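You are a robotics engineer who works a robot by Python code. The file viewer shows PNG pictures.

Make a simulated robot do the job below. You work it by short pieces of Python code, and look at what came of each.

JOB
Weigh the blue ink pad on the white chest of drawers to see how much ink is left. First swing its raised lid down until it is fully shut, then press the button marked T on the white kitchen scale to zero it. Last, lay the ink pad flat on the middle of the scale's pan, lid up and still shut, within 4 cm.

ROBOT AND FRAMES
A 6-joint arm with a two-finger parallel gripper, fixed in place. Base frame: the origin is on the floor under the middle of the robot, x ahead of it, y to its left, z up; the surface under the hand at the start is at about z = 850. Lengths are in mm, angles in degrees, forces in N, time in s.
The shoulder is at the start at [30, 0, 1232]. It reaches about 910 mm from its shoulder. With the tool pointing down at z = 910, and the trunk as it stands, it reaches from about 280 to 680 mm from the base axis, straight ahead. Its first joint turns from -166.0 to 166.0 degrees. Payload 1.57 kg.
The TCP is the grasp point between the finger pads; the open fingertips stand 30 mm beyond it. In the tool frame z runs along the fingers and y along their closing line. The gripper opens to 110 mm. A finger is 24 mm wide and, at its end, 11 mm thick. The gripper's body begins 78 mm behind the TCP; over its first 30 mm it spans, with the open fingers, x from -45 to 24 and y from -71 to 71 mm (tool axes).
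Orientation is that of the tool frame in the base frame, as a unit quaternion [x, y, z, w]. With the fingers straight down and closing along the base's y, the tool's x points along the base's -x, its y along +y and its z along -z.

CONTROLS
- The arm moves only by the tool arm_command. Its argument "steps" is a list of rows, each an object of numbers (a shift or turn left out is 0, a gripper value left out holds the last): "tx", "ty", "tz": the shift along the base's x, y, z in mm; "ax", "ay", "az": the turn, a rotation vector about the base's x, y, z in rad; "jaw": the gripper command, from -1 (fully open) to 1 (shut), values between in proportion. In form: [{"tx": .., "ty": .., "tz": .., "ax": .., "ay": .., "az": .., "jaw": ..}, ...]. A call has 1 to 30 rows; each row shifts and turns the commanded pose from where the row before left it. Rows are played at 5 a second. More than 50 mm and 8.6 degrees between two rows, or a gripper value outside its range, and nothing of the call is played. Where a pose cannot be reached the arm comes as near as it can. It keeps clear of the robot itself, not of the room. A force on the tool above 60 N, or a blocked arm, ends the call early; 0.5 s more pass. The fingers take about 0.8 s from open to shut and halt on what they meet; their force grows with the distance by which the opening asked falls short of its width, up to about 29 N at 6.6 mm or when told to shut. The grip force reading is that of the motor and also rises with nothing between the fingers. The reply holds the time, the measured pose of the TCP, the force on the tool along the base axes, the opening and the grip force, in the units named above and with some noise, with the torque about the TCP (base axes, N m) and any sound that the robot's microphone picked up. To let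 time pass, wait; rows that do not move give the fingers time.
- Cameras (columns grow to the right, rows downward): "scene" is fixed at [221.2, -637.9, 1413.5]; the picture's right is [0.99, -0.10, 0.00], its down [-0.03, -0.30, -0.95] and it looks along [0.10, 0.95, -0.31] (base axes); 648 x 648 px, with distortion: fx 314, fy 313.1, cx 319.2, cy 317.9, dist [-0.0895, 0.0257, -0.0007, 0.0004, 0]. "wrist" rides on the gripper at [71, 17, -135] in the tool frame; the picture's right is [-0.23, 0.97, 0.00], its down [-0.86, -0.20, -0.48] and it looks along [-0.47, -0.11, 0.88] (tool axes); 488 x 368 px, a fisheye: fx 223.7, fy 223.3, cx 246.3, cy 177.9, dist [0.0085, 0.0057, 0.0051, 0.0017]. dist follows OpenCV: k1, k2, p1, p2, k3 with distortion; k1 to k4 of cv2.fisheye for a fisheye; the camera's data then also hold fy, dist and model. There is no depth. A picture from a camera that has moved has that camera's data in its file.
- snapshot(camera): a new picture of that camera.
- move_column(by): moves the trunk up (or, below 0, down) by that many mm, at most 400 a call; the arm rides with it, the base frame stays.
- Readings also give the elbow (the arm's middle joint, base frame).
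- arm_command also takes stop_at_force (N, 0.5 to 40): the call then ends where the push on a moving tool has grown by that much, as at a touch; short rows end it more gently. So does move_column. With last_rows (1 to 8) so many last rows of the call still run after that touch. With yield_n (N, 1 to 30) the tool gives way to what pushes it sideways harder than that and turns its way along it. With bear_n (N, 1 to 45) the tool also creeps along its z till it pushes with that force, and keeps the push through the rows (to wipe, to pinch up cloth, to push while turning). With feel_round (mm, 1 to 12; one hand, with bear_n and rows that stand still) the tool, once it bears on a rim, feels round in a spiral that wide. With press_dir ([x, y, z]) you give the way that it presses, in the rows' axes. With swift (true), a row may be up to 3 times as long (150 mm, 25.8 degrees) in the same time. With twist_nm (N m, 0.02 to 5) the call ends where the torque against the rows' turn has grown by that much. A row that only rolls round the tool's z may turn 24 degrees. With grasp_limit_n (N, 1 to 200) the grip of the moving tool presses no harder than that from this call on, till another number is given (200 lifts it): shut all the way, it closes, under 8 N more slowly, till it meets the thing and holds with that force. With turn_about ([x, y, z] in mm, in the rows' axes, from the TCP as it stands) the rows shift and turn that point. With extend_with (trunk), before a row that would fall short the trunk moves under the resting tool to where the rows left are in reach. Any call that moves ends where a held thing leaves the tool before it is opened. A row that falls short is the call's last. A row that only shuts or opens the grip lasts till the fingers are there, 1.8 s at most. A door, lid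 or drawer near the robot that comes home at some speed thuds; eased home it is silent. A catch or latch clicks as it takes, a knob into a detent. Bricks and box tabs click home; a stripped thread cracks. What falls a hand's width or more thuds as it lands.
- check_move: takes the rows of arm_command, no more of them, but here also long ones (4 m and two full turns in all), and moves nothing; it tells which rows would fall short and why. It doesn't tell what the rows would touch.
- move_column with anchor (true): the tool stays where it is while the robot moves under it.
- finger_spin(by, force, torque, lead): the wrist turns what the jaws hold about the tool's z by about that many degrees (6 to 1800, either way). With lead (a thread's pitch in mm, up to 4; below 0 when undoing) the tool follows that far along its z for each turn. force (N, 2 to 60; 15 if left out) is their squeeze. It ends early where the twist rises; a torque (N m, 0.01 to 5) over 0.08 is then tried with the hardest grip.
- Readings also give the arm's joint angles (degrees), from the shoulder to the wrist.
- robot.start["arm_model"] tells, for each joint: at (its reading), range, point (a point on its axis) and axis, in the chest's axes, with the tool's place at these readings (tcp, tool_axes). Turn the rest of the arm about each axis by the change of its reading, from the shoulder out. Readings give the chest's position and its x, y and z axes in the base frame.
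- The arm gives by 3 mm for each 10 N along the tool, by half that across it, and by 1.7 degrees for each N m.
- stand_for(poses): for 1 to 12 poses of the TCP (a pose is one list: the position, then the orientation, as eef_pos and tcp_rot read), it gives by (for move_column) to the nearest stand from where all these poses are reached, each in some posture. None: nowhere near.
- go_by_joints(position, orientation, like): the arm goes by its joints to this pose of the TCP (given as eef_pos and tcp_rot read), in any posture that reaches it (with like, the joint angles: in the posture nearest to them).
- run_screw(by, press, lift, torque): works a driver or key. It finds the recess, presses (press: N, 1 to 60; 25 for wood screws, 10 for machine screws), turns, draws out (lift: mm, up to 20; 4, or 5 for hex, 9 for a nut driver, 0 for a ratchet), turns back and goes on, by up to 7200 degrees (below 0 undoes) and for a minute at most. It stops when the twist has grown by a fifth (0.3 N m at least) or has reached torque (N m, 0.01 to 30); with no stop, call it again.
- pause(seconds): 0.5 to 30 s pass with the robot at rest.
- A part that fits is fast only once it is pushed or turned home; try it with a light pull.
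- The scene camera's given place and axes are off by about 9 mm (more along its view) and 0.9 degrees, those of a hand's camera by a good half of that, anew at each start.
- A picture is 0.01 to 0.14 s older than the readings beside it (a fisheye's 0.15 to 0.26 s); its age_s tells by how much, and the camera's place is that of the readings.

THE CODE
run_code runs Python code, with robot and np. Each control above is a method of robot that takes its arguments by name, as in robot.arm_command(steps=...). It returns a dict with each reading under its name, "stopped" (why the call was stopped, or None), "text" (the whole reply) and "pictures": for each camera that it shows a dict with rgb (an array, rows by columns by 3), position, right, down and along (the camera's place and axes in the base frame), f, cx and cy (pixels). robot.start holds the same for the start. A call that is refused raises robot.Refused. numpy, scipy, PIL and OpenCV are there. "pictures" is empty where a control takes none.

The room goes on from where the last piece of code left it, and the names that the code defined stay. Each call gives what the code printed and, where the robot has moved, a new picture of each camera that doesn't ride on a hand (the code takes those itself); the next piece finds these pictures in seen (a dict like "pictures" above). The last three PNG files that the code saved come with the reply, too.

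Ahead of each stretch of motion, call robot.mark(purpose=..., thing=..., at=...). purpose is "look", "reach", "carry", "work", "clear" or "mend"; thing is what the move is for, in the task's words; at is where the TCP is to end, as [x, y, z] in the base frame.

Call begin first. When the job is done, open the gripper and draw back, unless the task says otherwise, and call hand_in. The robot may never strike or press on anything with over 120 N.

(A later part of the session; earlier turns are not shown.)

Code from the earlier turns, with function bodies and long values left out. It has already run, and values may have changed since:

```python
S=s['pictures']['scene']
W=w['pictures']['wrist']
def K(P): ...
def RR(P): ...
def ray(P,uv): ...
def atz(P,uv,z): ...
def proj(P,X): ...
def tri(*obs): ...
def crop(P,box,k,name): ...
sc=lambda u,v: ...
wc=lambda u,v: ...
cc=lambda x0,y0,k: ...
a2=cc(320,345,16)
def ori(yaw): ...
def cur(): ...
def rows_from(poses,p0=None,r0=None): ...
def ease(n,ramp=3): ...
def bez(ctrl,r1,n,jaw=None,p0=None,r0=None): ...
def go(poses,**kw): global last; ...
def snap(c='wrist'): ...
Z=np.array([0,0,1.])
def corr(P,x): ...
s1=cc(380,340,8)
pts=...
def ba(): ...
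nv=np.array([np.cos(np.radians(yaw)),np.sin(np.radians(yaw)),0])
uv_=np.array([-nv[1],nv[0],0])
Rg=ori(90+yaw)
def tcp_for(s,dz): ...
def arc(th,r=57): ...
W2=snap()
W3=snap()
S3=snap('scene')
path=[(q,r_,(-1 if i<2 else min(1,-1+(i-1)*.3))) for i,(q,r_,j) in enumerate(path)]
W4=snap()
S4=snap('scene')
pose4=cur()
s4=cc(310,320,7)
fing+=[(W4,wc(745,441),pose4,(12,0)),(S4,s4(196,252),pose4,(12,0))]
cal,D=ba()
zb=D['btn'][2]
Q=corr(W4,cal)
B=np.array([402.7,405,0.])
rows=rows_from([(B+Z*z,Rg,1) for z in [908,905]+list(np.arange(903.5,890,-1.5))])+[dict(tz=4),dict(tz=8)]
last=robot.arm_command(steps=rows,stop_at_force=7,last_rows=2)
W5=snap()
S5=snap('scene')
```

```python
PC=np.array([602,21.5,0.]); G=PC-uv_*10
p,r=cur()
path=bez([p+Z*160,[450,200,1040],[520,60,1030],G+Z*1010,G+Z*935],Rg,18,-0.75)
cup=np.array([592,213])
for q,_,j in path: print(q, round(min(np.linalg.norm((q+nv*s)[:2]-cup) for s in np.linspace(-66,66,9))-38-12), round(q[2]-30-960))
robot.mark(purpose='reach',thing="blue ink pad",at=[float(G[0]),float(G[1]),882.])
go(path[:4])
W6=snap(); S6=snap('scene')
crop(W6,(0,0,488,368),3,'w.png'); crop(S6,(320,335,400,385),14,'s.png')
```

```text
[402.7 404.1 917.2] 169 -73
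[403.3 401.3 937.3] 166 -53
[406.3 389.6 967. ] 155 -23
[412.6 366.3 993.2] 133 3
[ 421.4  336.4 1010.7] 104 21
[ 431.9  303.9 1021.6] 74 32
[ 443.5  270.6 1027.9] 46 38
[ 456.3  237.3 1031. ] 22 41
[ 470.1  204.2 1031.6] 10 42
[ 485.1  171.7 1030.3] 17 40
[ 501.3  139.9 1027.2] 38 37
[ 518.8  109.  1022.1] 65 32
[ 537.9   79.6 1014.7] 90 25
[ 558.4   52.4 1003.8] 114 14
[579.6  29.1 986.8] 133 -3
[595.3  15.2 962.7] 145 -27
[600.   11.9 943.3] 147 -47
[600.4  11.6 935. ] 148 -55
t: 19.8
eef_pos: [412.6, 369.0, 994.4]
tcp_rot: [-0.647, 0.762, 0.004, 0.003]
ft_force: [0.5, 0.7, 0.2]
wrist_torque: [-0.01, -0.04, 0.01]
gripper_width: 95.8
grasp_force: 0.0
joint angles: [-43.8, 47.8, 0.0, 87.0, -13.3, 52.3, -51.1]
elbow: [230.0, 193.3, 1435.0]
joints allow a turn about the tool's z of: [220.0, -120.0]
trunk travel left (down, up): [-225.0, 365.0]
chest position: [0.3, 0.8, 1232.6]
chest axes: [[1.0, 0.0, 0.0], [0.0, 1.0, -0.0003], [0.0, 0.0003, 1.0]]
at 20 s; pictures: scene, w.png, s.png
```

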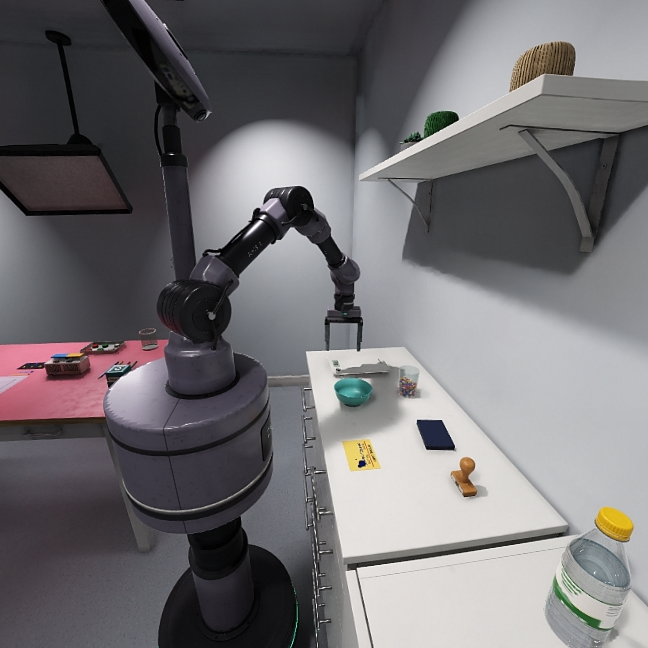

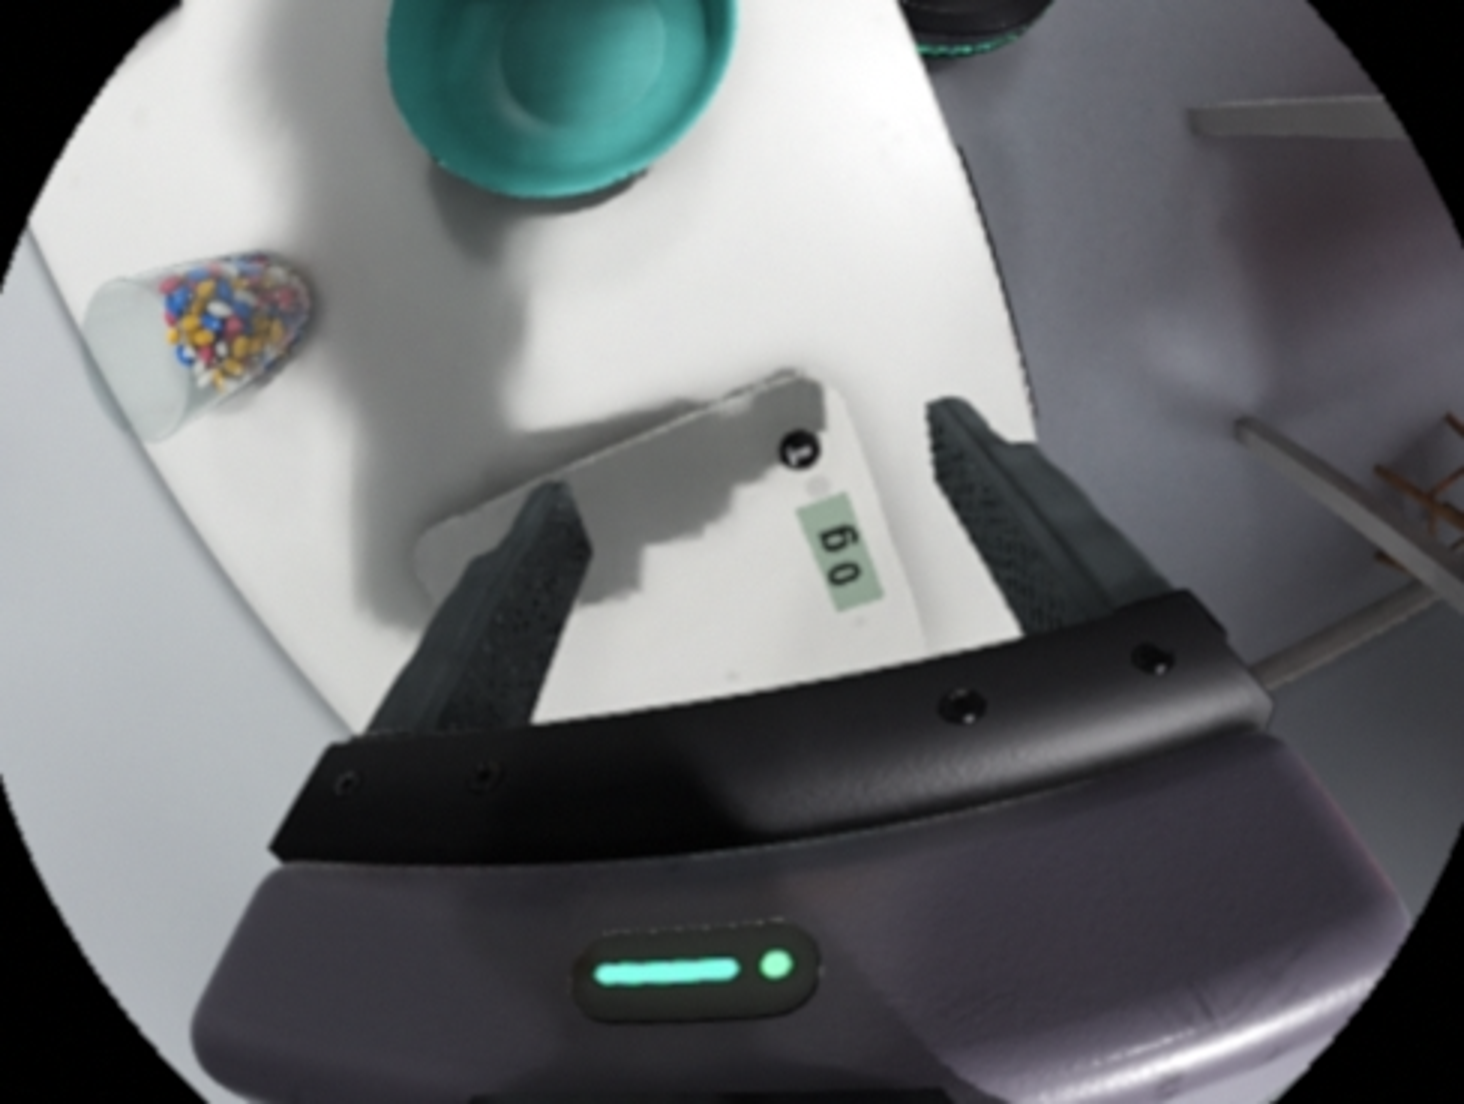

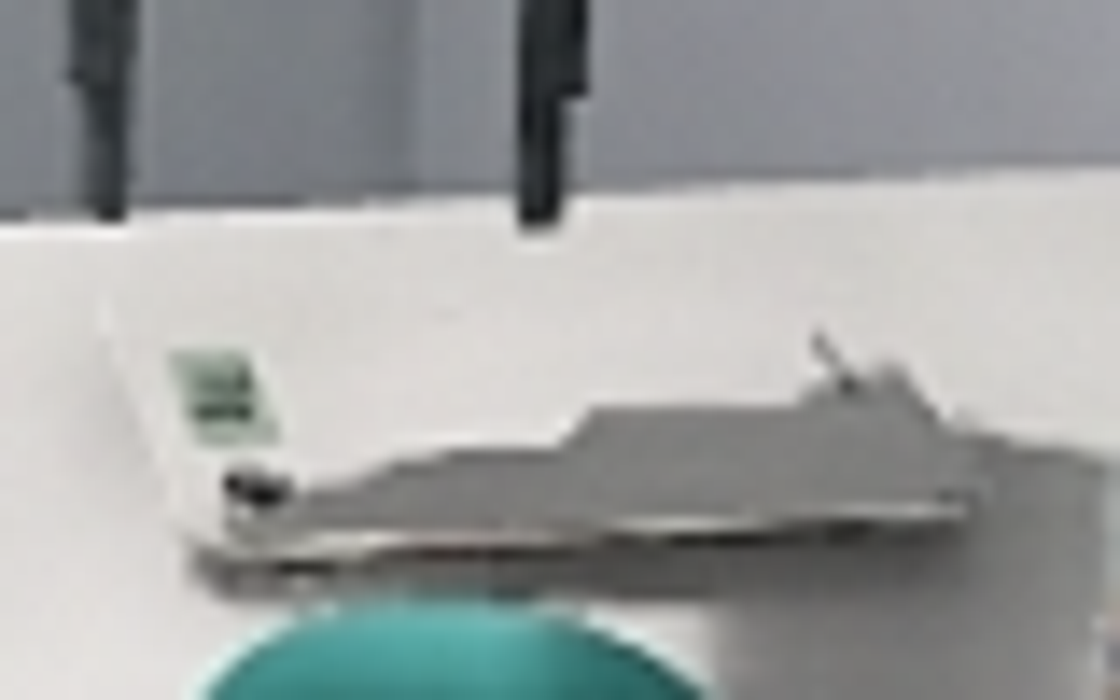

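```python
go(path[4:])
W7=snap(); S7=snap('scene')
crop(W7,(0,0,488,368),3,'w.png'); crop(S7,(380,340,520,480),8,'s.png')
```

```text
t: 23.0
eef_pos: [601.3, 9.5, 937.3]
tcp_rot: [-0.648, 0.761, -0.001, -0.002]
ft_force: [-0.5, 0.1, -0.3]
wrist_torque: [0.02, 0.05, 0.0]
gripper_width: 95.8
grasp_force: 0.0
joint angles: [-1.1, 60.2, 0.0, 73.1, -14.7, 54.6, -93.9]
elbow: [345.7, 5.1, 1374.4]
joints allow a turn about the tool's z of: [260.0, -80.0]
trunk travel left (down, up): [-225.0, 365.0]
chest position: [0.2, 0.4, 1232.6]
chest axes: [[1.0, 0.0, 0.0001], [0.0, 1.0, 0.0], [-0.0001, 0.0, 1.0]]
at 23 s; pictures: scene, w.png, s.png
```

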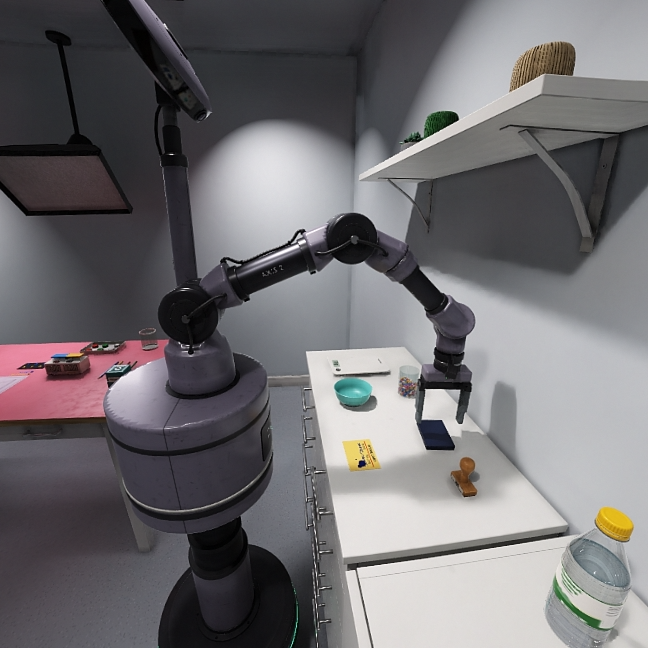

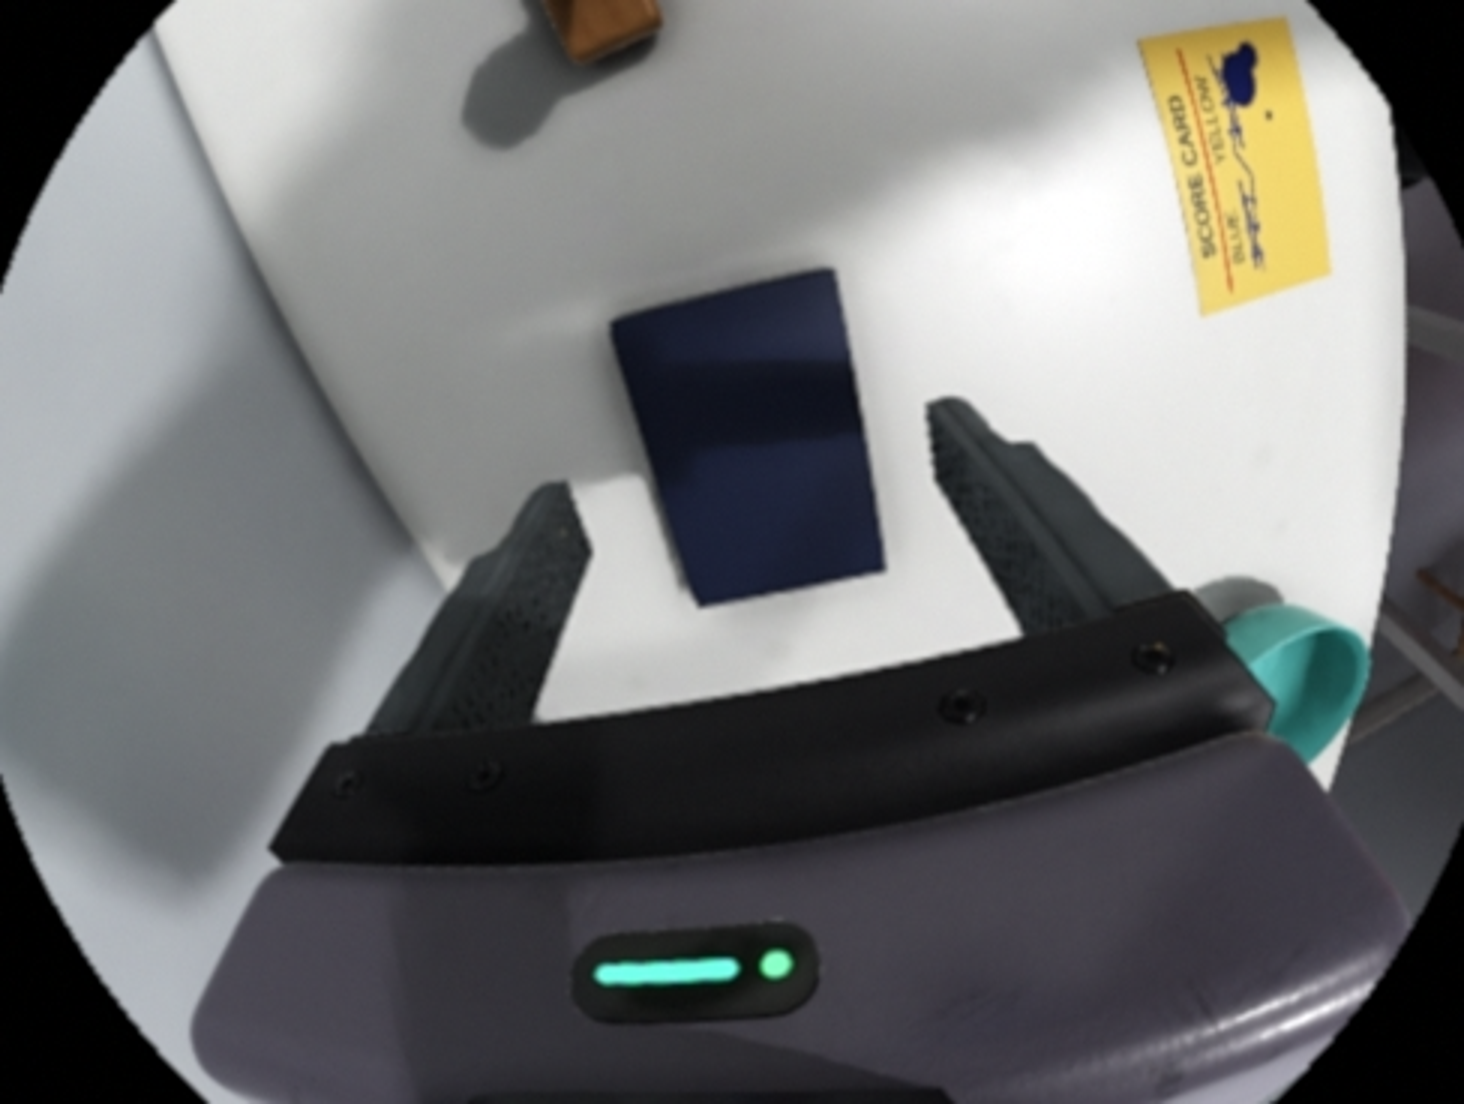

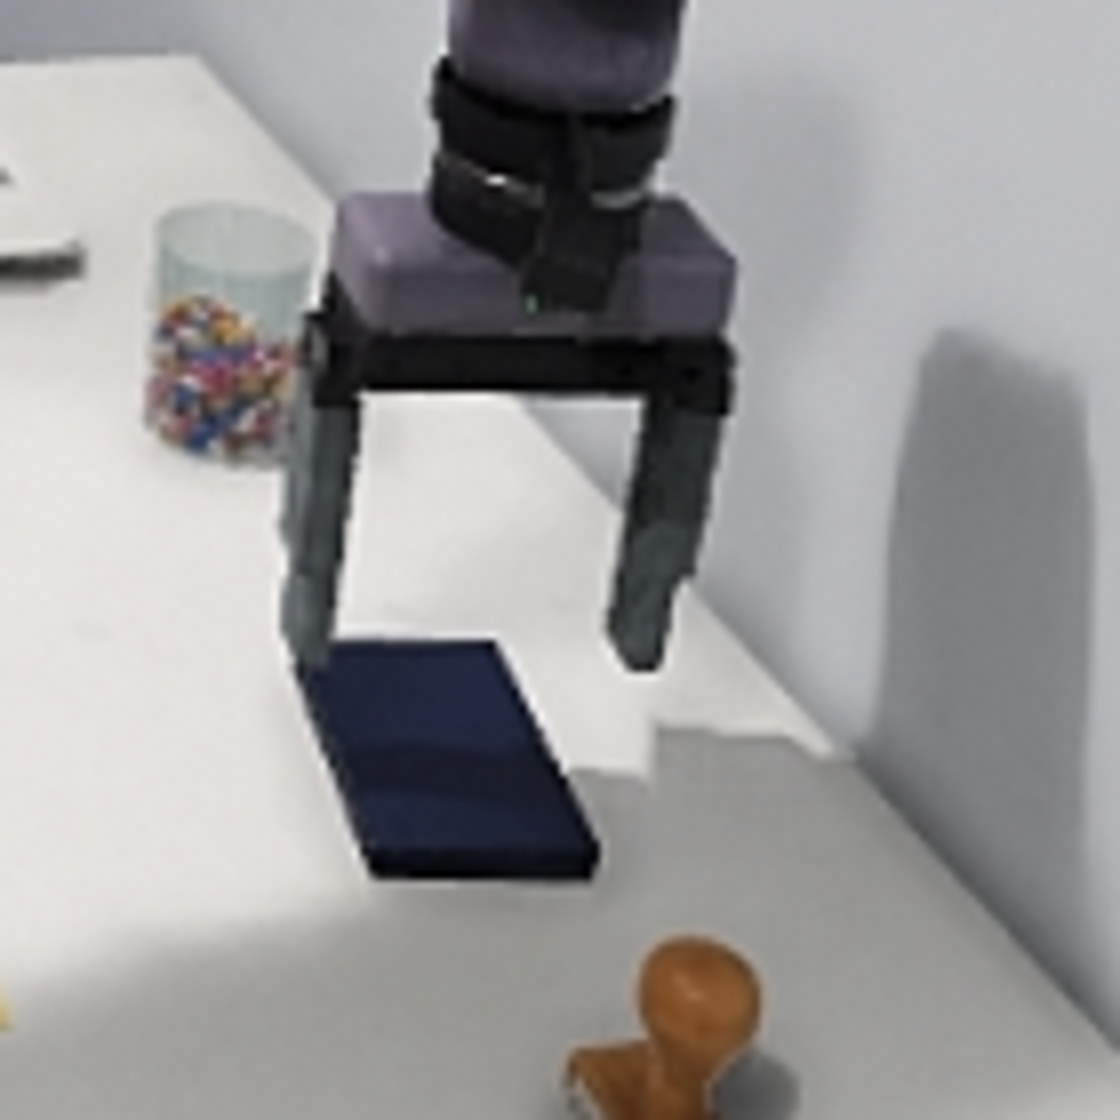

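```python
pts['c_nl'].append((W7,wc(1285,16))); pts['c_fl'].append((W7,wc(1332,273))); pts['c_fr'].append((W7,wc(1204,318))); pts['c_nr'].append((W7,wc(1138,41)))
pts['btn'].append((W6,wc(799,450))); pts['disp_fl'].append((W6,wc(885,598)))
pts['p_bn']=[(W3,wc(337,387)),(W7,wc(610,327)),(S3,s1(602,849))]
pts['p_ff']=[(W3,wc(673,653)),(W7,wc(886,570)),(S3,s1(296,641))]
pts['p_bf']=[(W7,wc(699,607)),(S3,s1(496,641))]
pts['p_fnb']=[(W3,wc(569,302)),(W7,wc(831,265)),(S3,s1(372,880))]
cal,D=ba()
Q=corr(W7,cal); C=np.array([atz(Q,wc(*uv),863.5) for uv in [(610,327),(836,273),(886,570),(699,607)]]); print(C,C.mean(0))
print(np.degrees(np.arctan2(*(C[2]-C[1])[:2])),np.degrees(np.arctan2(*(C[3]-C[0])[:2])))
```

```text
[ -1.68   1.11   9.08  -0.03   0.49   0.41  -2.39   0.43   1.27  -0.18
  -0.36   0.1   56.07 851.67] 0.6313269232818922 [-0.23 -0.18  0.19  1.02 -0.61  0.21 -0.01  2.09  0.22  0.19  0.11  0.01
 -0.04  0.49  0.17 -1.22 -0.43  0.91]
c_nl [351.7 -72.2 851.6]
c_fl [351.   32.2 851.9]
c_fr [424.2  33.  851.8]
c_nr [425.3 -71.7 851.6]
fnb [558.1 -28.4 853.8]
fft [576.3  78.2 858.8]
bnb [628.6 -40.  853.6]
bft [646.3  67.5 858.4]
ln [659.4 -45.4 926.1]
lf [671.9  61.  930.2]
btn [403.1 404.  871.7]
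knob [ 587.  -151.2  914.6]
tfl [ 299.6 -269.5  851.5]
logo [578.2 460.6 871.3]
disp_fl [391.9 491.  869.4]
p_bn [628.1 -38.6 863.8]
p_ff [575.5  81.  863.8]
p_bf [645.   67.9 865.2]
p_fnb [557.  -27.5 851.7]
[[628.5 -37.9 863.5]
 [557.4 -26.5 863.5]
 [575.4  80.4 863.5]
 [645.5  68.9 863.5]] [601.7  21.2 863.5]
9.545584172828223 9.086914834335182
at 23 s; pictures: none, as the robot has not moved
```

```python
PC=np.array([601.6,21,0.]); G=PC-uv_*10
go(bez([G+Z*888],Rg,5,-0.75))
go([(G+Z*z,Rg,-0.7) for z in (885,883,882)],stop_at_force=4)
last=robot.arm_command(steps=[dict(jaw=1)],grasp_limit_n=20); print(last['text'])
W8=snap(); S8=snap('scene'); pg=cur()
crop(W8,(0,0,488,368),3,'w.png'); crop(S8,(380,340,520,480),8,'s.png')
```

```text
t: 24.2
eef_pos: [598.6, 12.3, 885.2]
tcp_rot: [-0.648, 0.761, -0.001, -0.002]
ft_force: [0.4, 0.6, -0.6]
wrist_torque: [0.01, 0.02, -0.03]
gripper_width: 95.8
grasp_force: 0.0
joint angles: [-1.3, 66.1, 0.0, 71.4, -13.3, 49.7, -92.2]
elbow: [356.6, 6.1, 1338.0]
joints allow a turn about the tool's z of: [260.0, -80.0]
trunk travel left (down, up): [-225.0, 365.0]
chest position: [0.4, 0.4, 1232.6]
chest axes: [[1.0, 0.0, -0.0001], [0.0, 1.0, 0.0], [0.0001, 0.0, 1.0]]
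t: 25.1
eef_pos: [601.1, 10.3, 881.7]
tcp_rot: [-0.647, 0.762, 0.002, 0.001]
ft_force: [0.3, -0.1, -0.4]
wrist_torque: [0.02, -0.01, 0.0]
gripper_width: 92.8
grasp_force: 0.1
joint angles: [-0.9, 66.7, 0.0, 70.6, -12.6, 49.7, -93.2]
elbow: [360.5, 5.7, 1331.2]
joints allow a turn about the tool's z of: [260.0, -80.0]
trunk travel left (down, up): [-225.0, 365.0]
chest position: [0.4, 0.4, 1232.6]
chest axes: [[1.0, 0.0, -0.0001], [0.0, 1.0, 0.0], [0.0001, 0.0, 1.0]]
t: 26.5
eef_pos: [601.1, 10.2, 881.6]
tcp_rot: [-0.647, 0.762, 0.002, 0.001]
ft_force: [-0.3, 0.2, -0.7]
mean force: [-0.28, 0.07, 0.02]
wrist_torque: [-0.02, -0.02, 0.01]
gripper_width: 72.7
grasp_force: 18.7
joint angles: [-0.9, 66.7, 0.0, 70.6, -12.6, 49.7, -93.2]
elbow: [360.5, 5.7, 1331.2]
joints allow a turn about the tool's z of: [260.0, -80.0]
trunk travel left (down, up): [-225.0, 365.0]
chest position: [0.3, 0.4, 1232.6]
chest axes: [[1.0, 0.0, 0.0], [0.0, 1.0, 0.0], [0.0, 0.0, 1.0]]
at 27 s; pictures: scene, w.png, s.png
```

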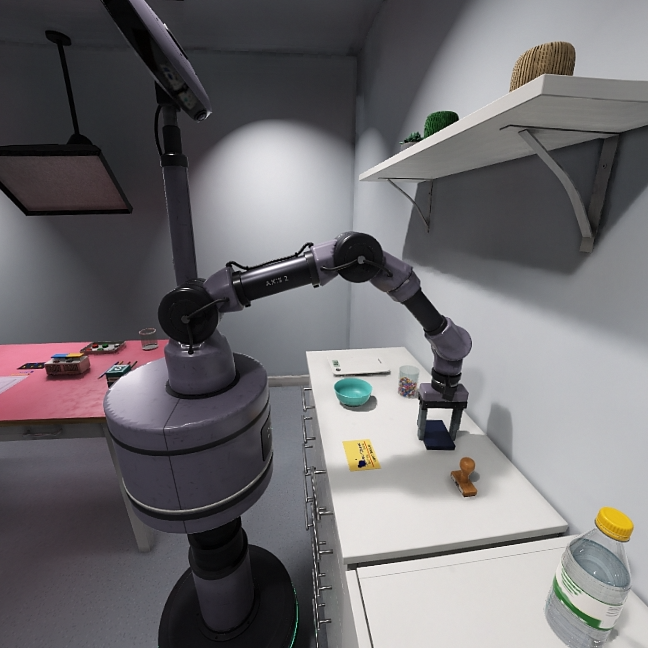

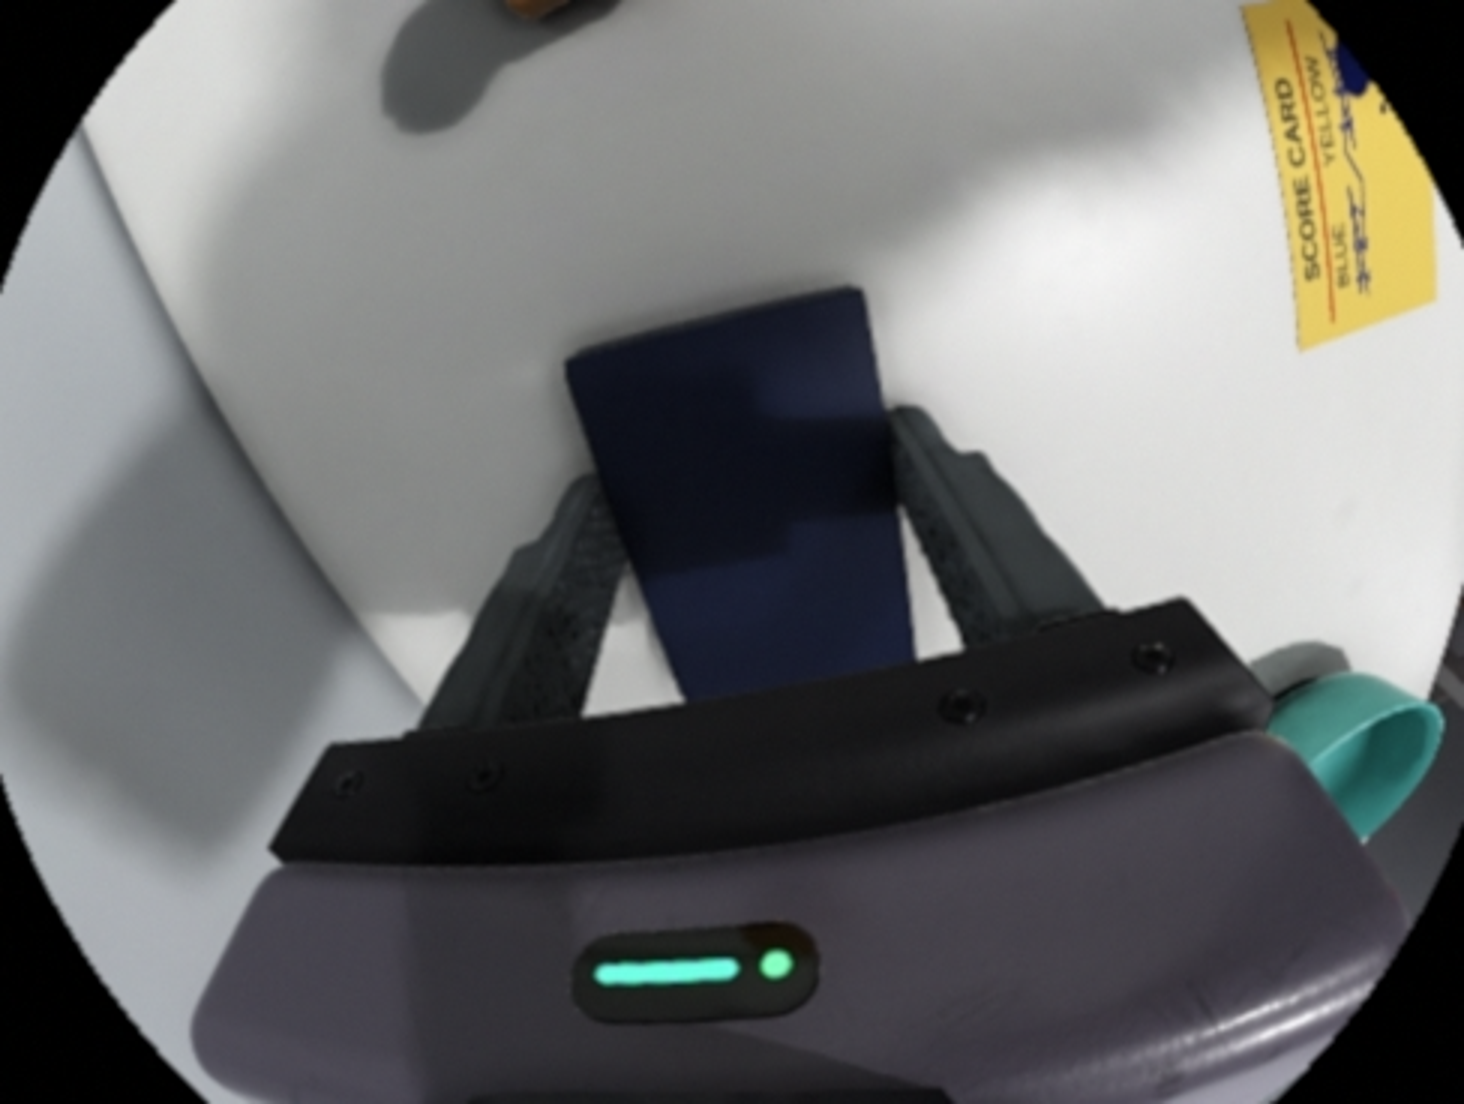

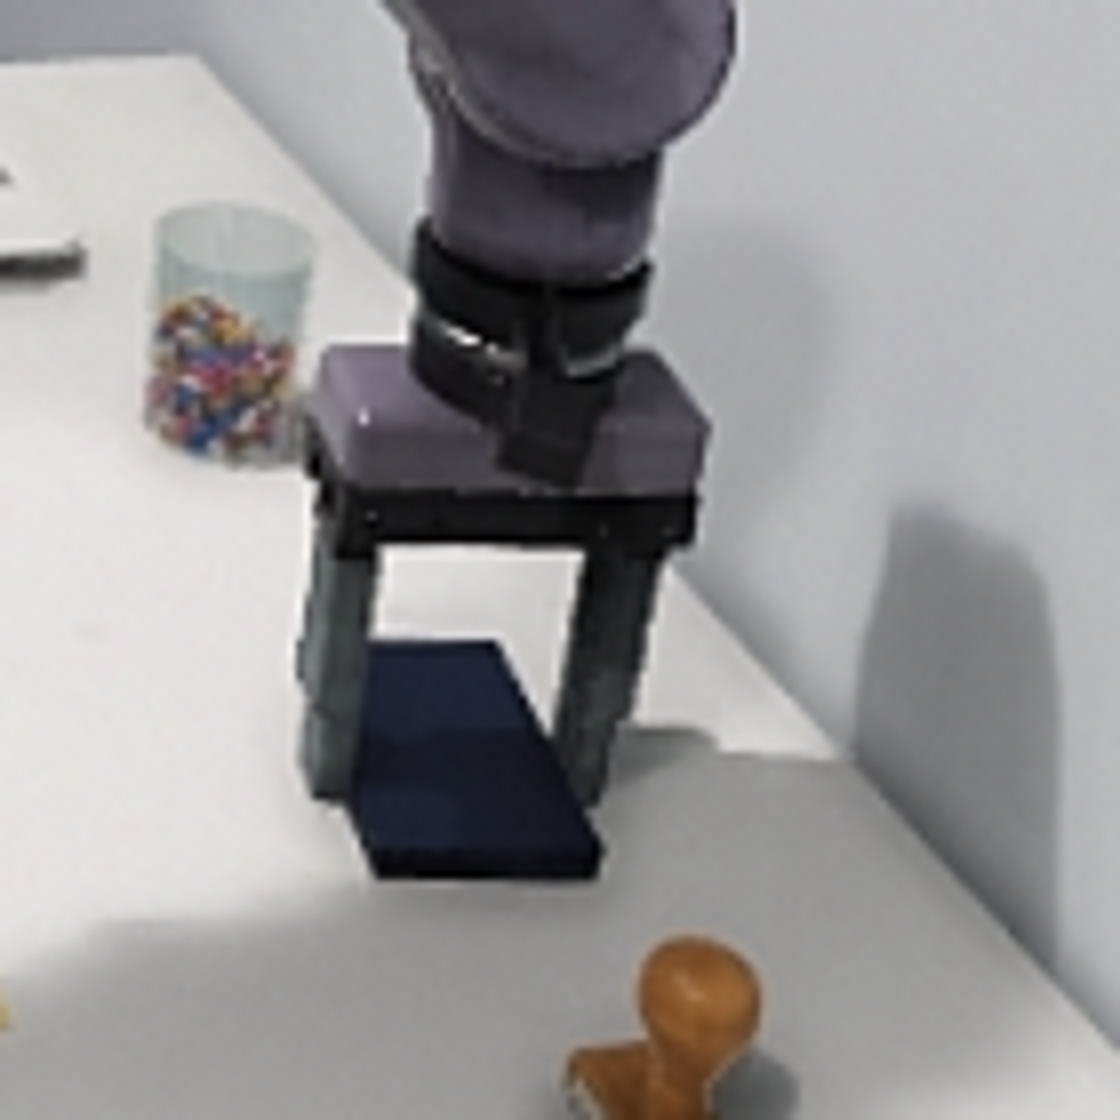

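```python
T=np.array([493,449,0.]); Rp=ori(90)
p,r=cur()
path=bez([p+Z*150,[490,40,1060],[450,250,1050],T+Z*1040,T+Z*920],Rp,22,1)
def clear(q,r_):
    l=r_.inv().apply(np.r_[cup,q[2]]-q); dx=max(-65-l[0],l[0]-45,0); dy=max(abs(l[1])-55,0); return np.hypot(dx,dy)-38
for q,r_,j in path: print(q,round(clear(q,r_)),round(q[2]-32-960))
print(robot.check_move(steps=rows_from(path+[(T+Z*893,Rp,1)]))['text'])
robot.mark(purpose='carry',thing="blue ink pad",at=[493.,449.,900.])
go(path[:3])
W9=snap(); S9=snap('scene')
crop(W9,(0,0,488,368),3,'w.png'); crop(S9,(380,340,520,480),8,'s.png')
```

```text
[601.   10.2 889. ] 96 -103
[599.7  10.7 907.1] 96 -85
[594.6  12.9 935.2] 94 -57
[584.2  19.4 964.5] 90 -27
[569.5  31.9 989.7] 79 -2
[ 553.    51.  1009.1] 63 17
[ 537.1   75.1 1022.4] 40 30
[ 523.3  102.5 1031.1] 14 39
[ 511.8  131.7 1036.3] -9 44
[ 502.6  162.1 1038.9] -8 47
[ 495.3  193.2 1039.4] 2 47
[ 489.8  224.5 1038.3] 10 46
[ 486.   256.1 1035.6] 16 44
[ 483.6  287.6 1031.3] 24 39
[ 482.7  318.8 1025.2] 43 33
[ 483.   349.6 1017. ] 67 25
[ 484.4  379.5 1005.9] 93 14
[486.9 407.4 990.8] 119 -1
[489.9 431.1 969.9] 141 -22
[492.2 445.1 945.1] 154 -47
[492.9 448.7 927.4] 158 -65
[493. 449. 920.] 158 -72
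every row is in reach
t: 27.6
eef_pos: [593.2, 14.5, 935.8]
tcp_rot: [-0.651, 0.759, 0.001, 0.002]
ft_force: [-0.1, -0.5, -1.7]
wrist_torque: [0.03, 0.01, 0.02]
gripper_width: 72.7
grasp_force: 19.2
joint angles: [-1.3, 59.0, 0.0, 76.0, -13.4, 52.3, -94.0]
elbow: [344.6, 5.0, 1374.8]
joints allow a turn about the tool's z of: [260.0, -70.0]
trunk travel left (down, up): [-225.0, 365.0]
chest position: [0.7, 0.3, 1232.6]
chest axes: [[1.0, 0.0, -0.0003], [0.0, 1.0, 0.0001], [0.0003, -0.0001, 1.0]]
at 28 s; pictures: scene, w.png, s.png
```

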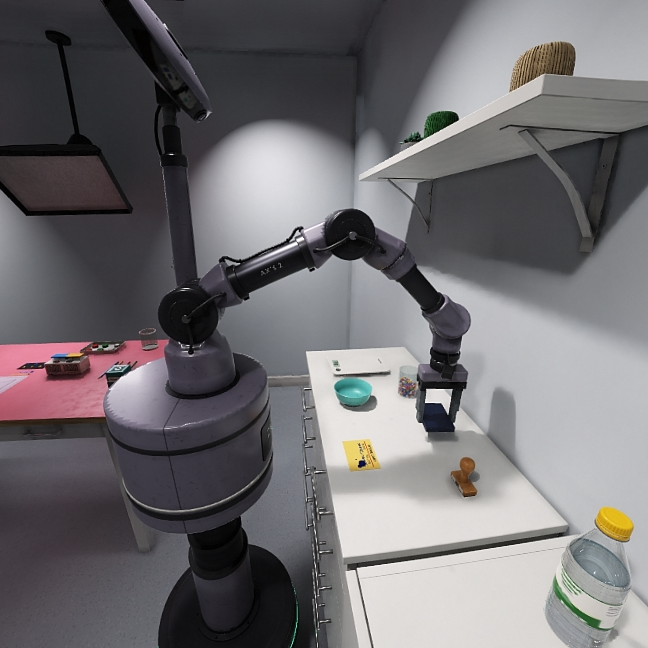

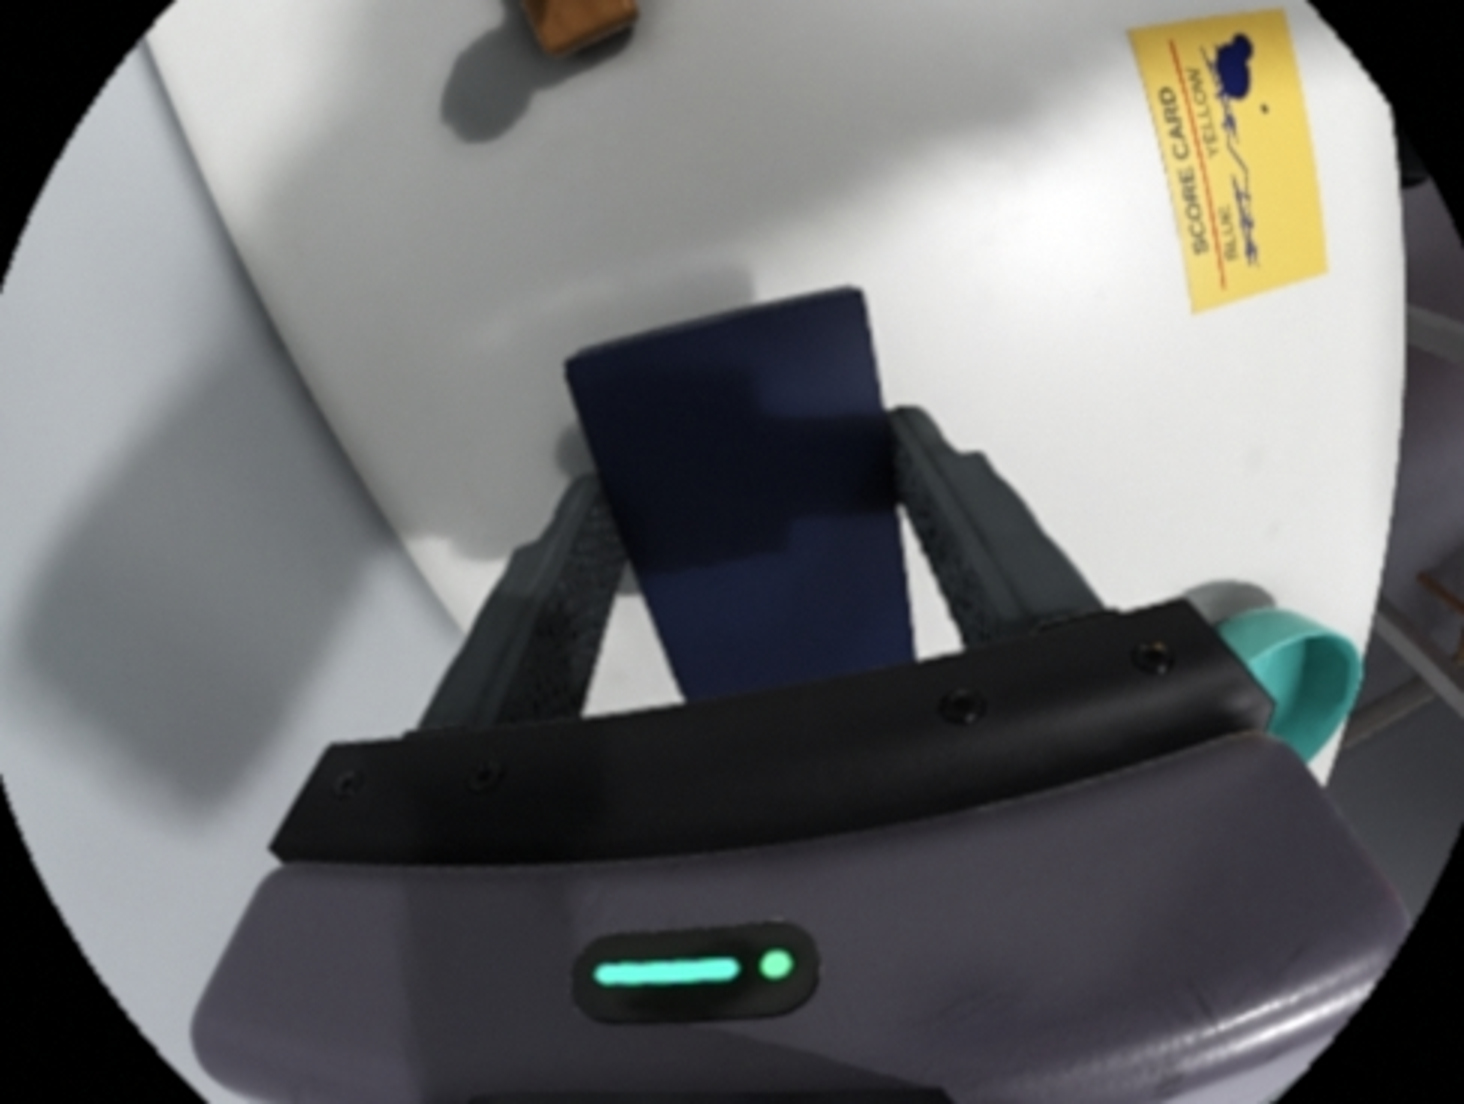

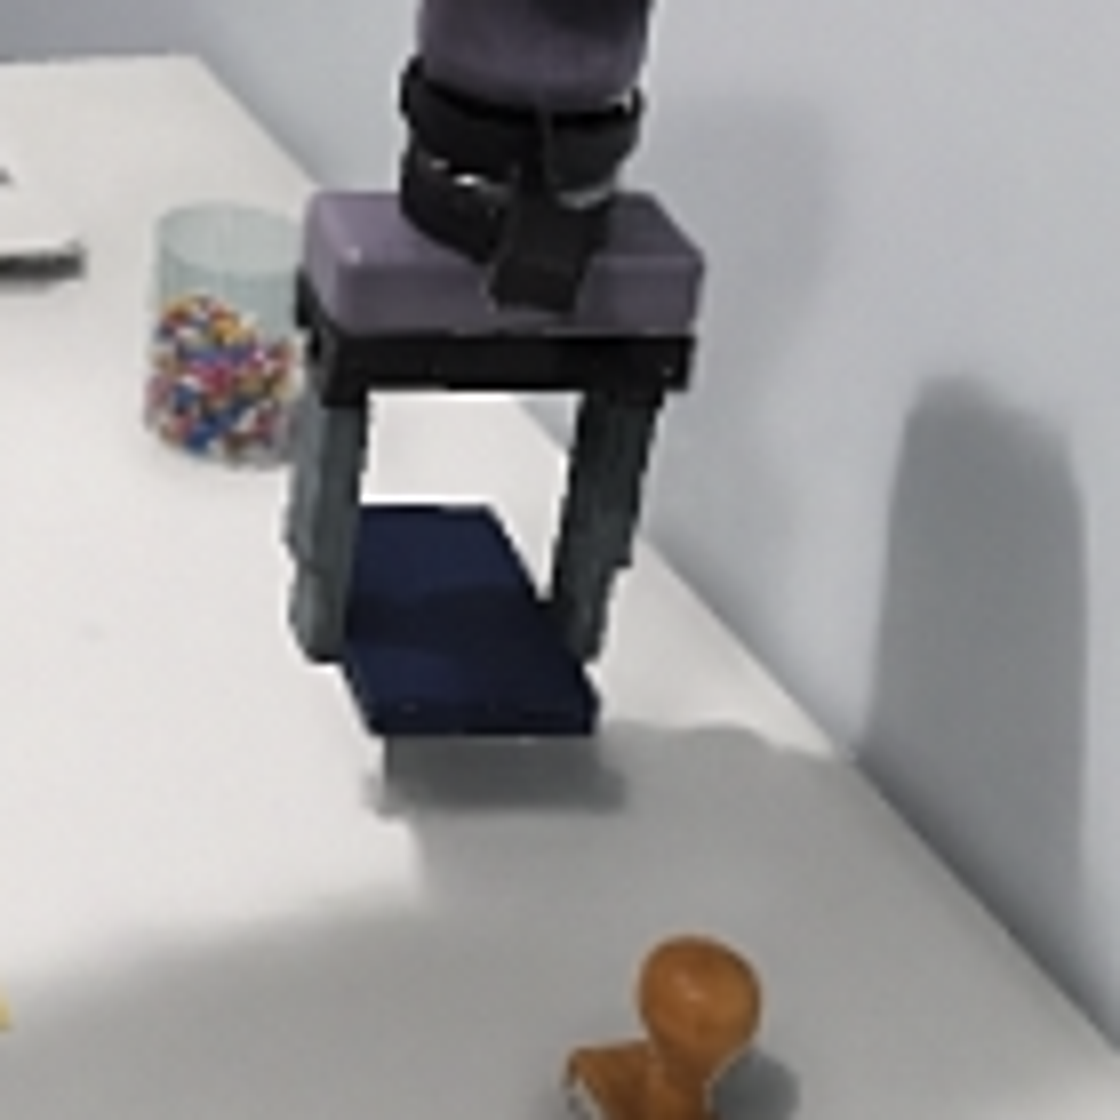

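```python
go(path[3:])
W10=snap(); S10=snap('scene')
crop(W10,(0,0,488,368),3,'w.png'); crop(S10,(315,310,435,410),9,'s.png')
```

```text
t: 31.7
eef_pos: [493.2, 448.8, 920.7]
tcp_rot: [-0.707, 0.707, -0.001, -0.001]
ft_force: [-0.1, 0.6, -1.0]
wrist_torque: [0.0, 0.02, 0.03]
gripper_width: 72.7
grasp_force: 18.7
joint angles: [-44.1, 78.0, 0.0, 37.4, -21.7, 76.4, -67.2]
elbow: [277.0, 240.4, 1266.2]
joints allow a turn about the tool's z of: [240.0, -100.0]
trunk travel left (down, up): [-225.0, 365.0]
chest position: [0.3, 0.6, 1232.6]
chest axes: [[1.0, 0.0, 0.0], [0.0, 1.0, -0.0002], [0.0, 0.0002, 1.0]]
at 32 s; pictures: scene, w.png, s.png
```

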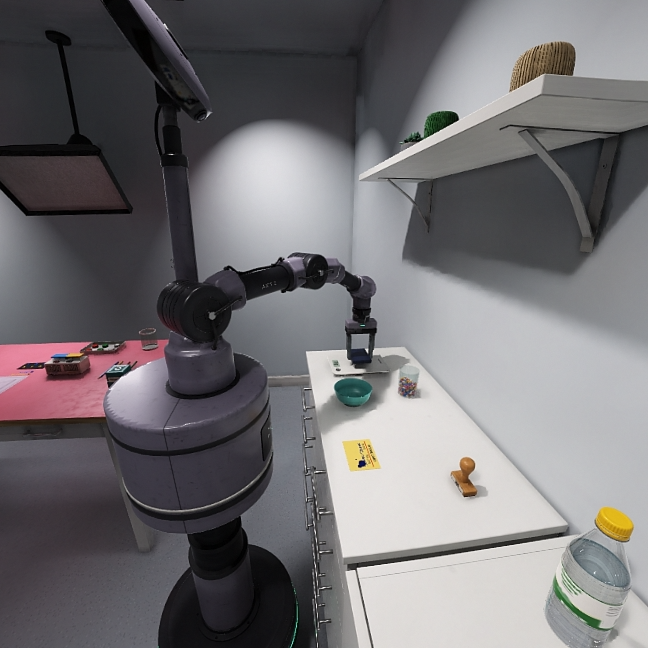

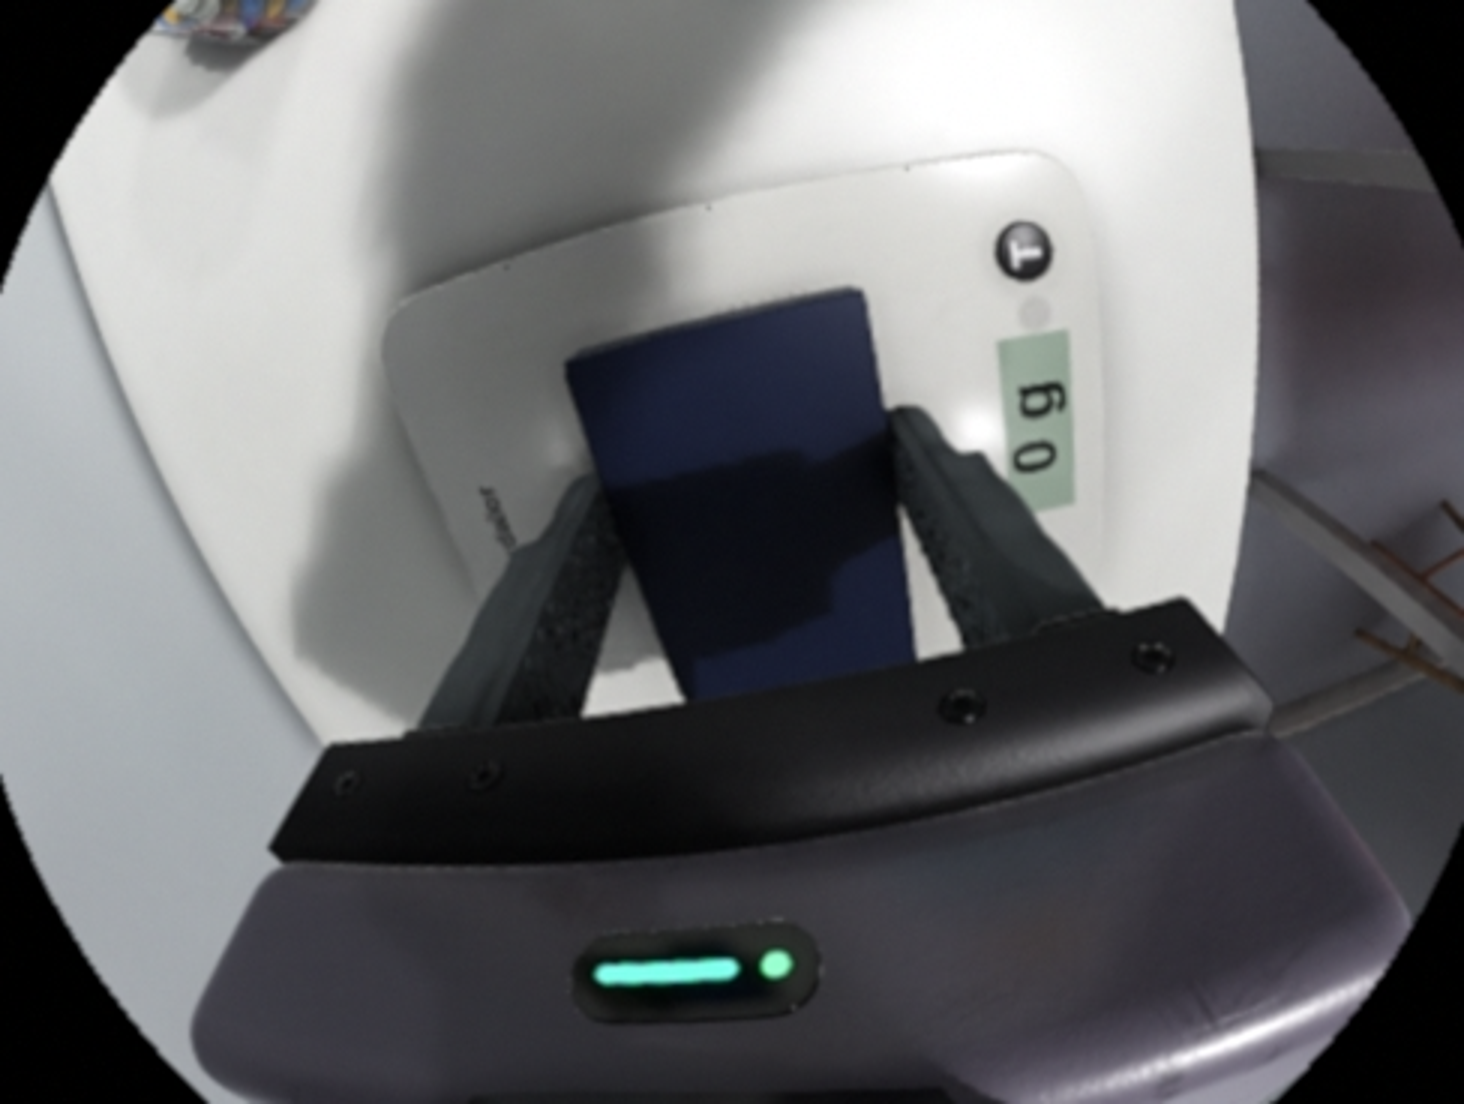

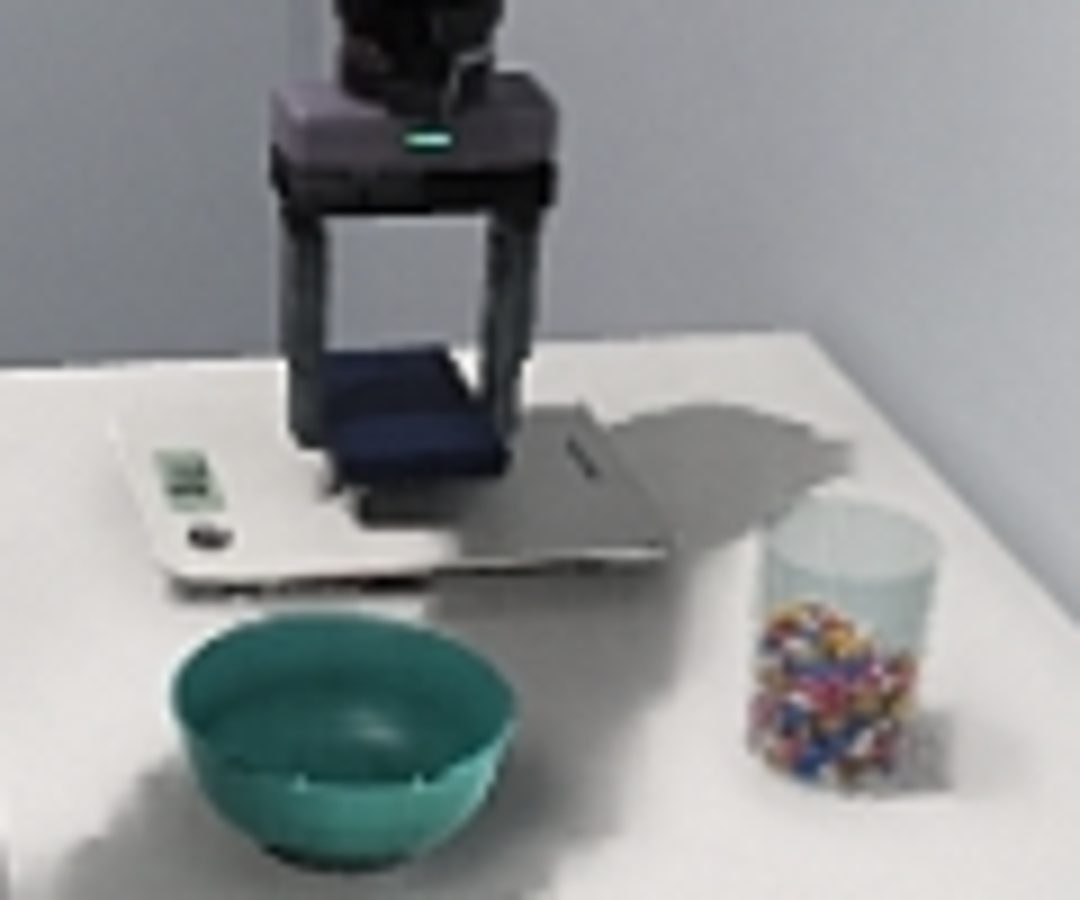

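```python
T=np.array([495,450,0.])
go([(T+Z*z,Rp,1) for z in [916,911,907,904,902.5,901,900,899,898,897,896,895,894,893]],stop_at_force=2.5)
W11=snap(); S11=snap('scene')
crop(W11,(0,0,488,368),3,'w.png'); crop(S11,(315,310,435,410),9,'s.png')
```

```text
t: 34.1
eef_pos: [495.5, 449.2, 900.6]
tcp_rot: [-0.706, 0.708, 0.002, 0.002]
ft_force: [-0.2, -0.4, -0.4]
wrist_torque: [0.01, 0.02, -0.03]
gripper_width: 72.7
grasp_force: 19.1
joint angles: [-43.9, 81.3, 0.0, 34.3, -21.0, 75.8, -67.4]
elbow: [277.9, 236.6, 1245.9]
joints allow a turn about the tool's z of: [240.0, -100.0]
trunk travel left (down, up): [-225.0, 365.0]
chest position: [0.3, 0.4, 1232.6]
chest axes: [[1.0, 0.0, 0.0], [0.0, 1.0, 0.0], [0.0, 0.0, 1.0]]
stopped in row 9: the force on the tool changed by as much as was asked; the commanded pose now lies on the row's line, as far along as the tool got
at 34 s; pictures: scene, w.png, s.png
```

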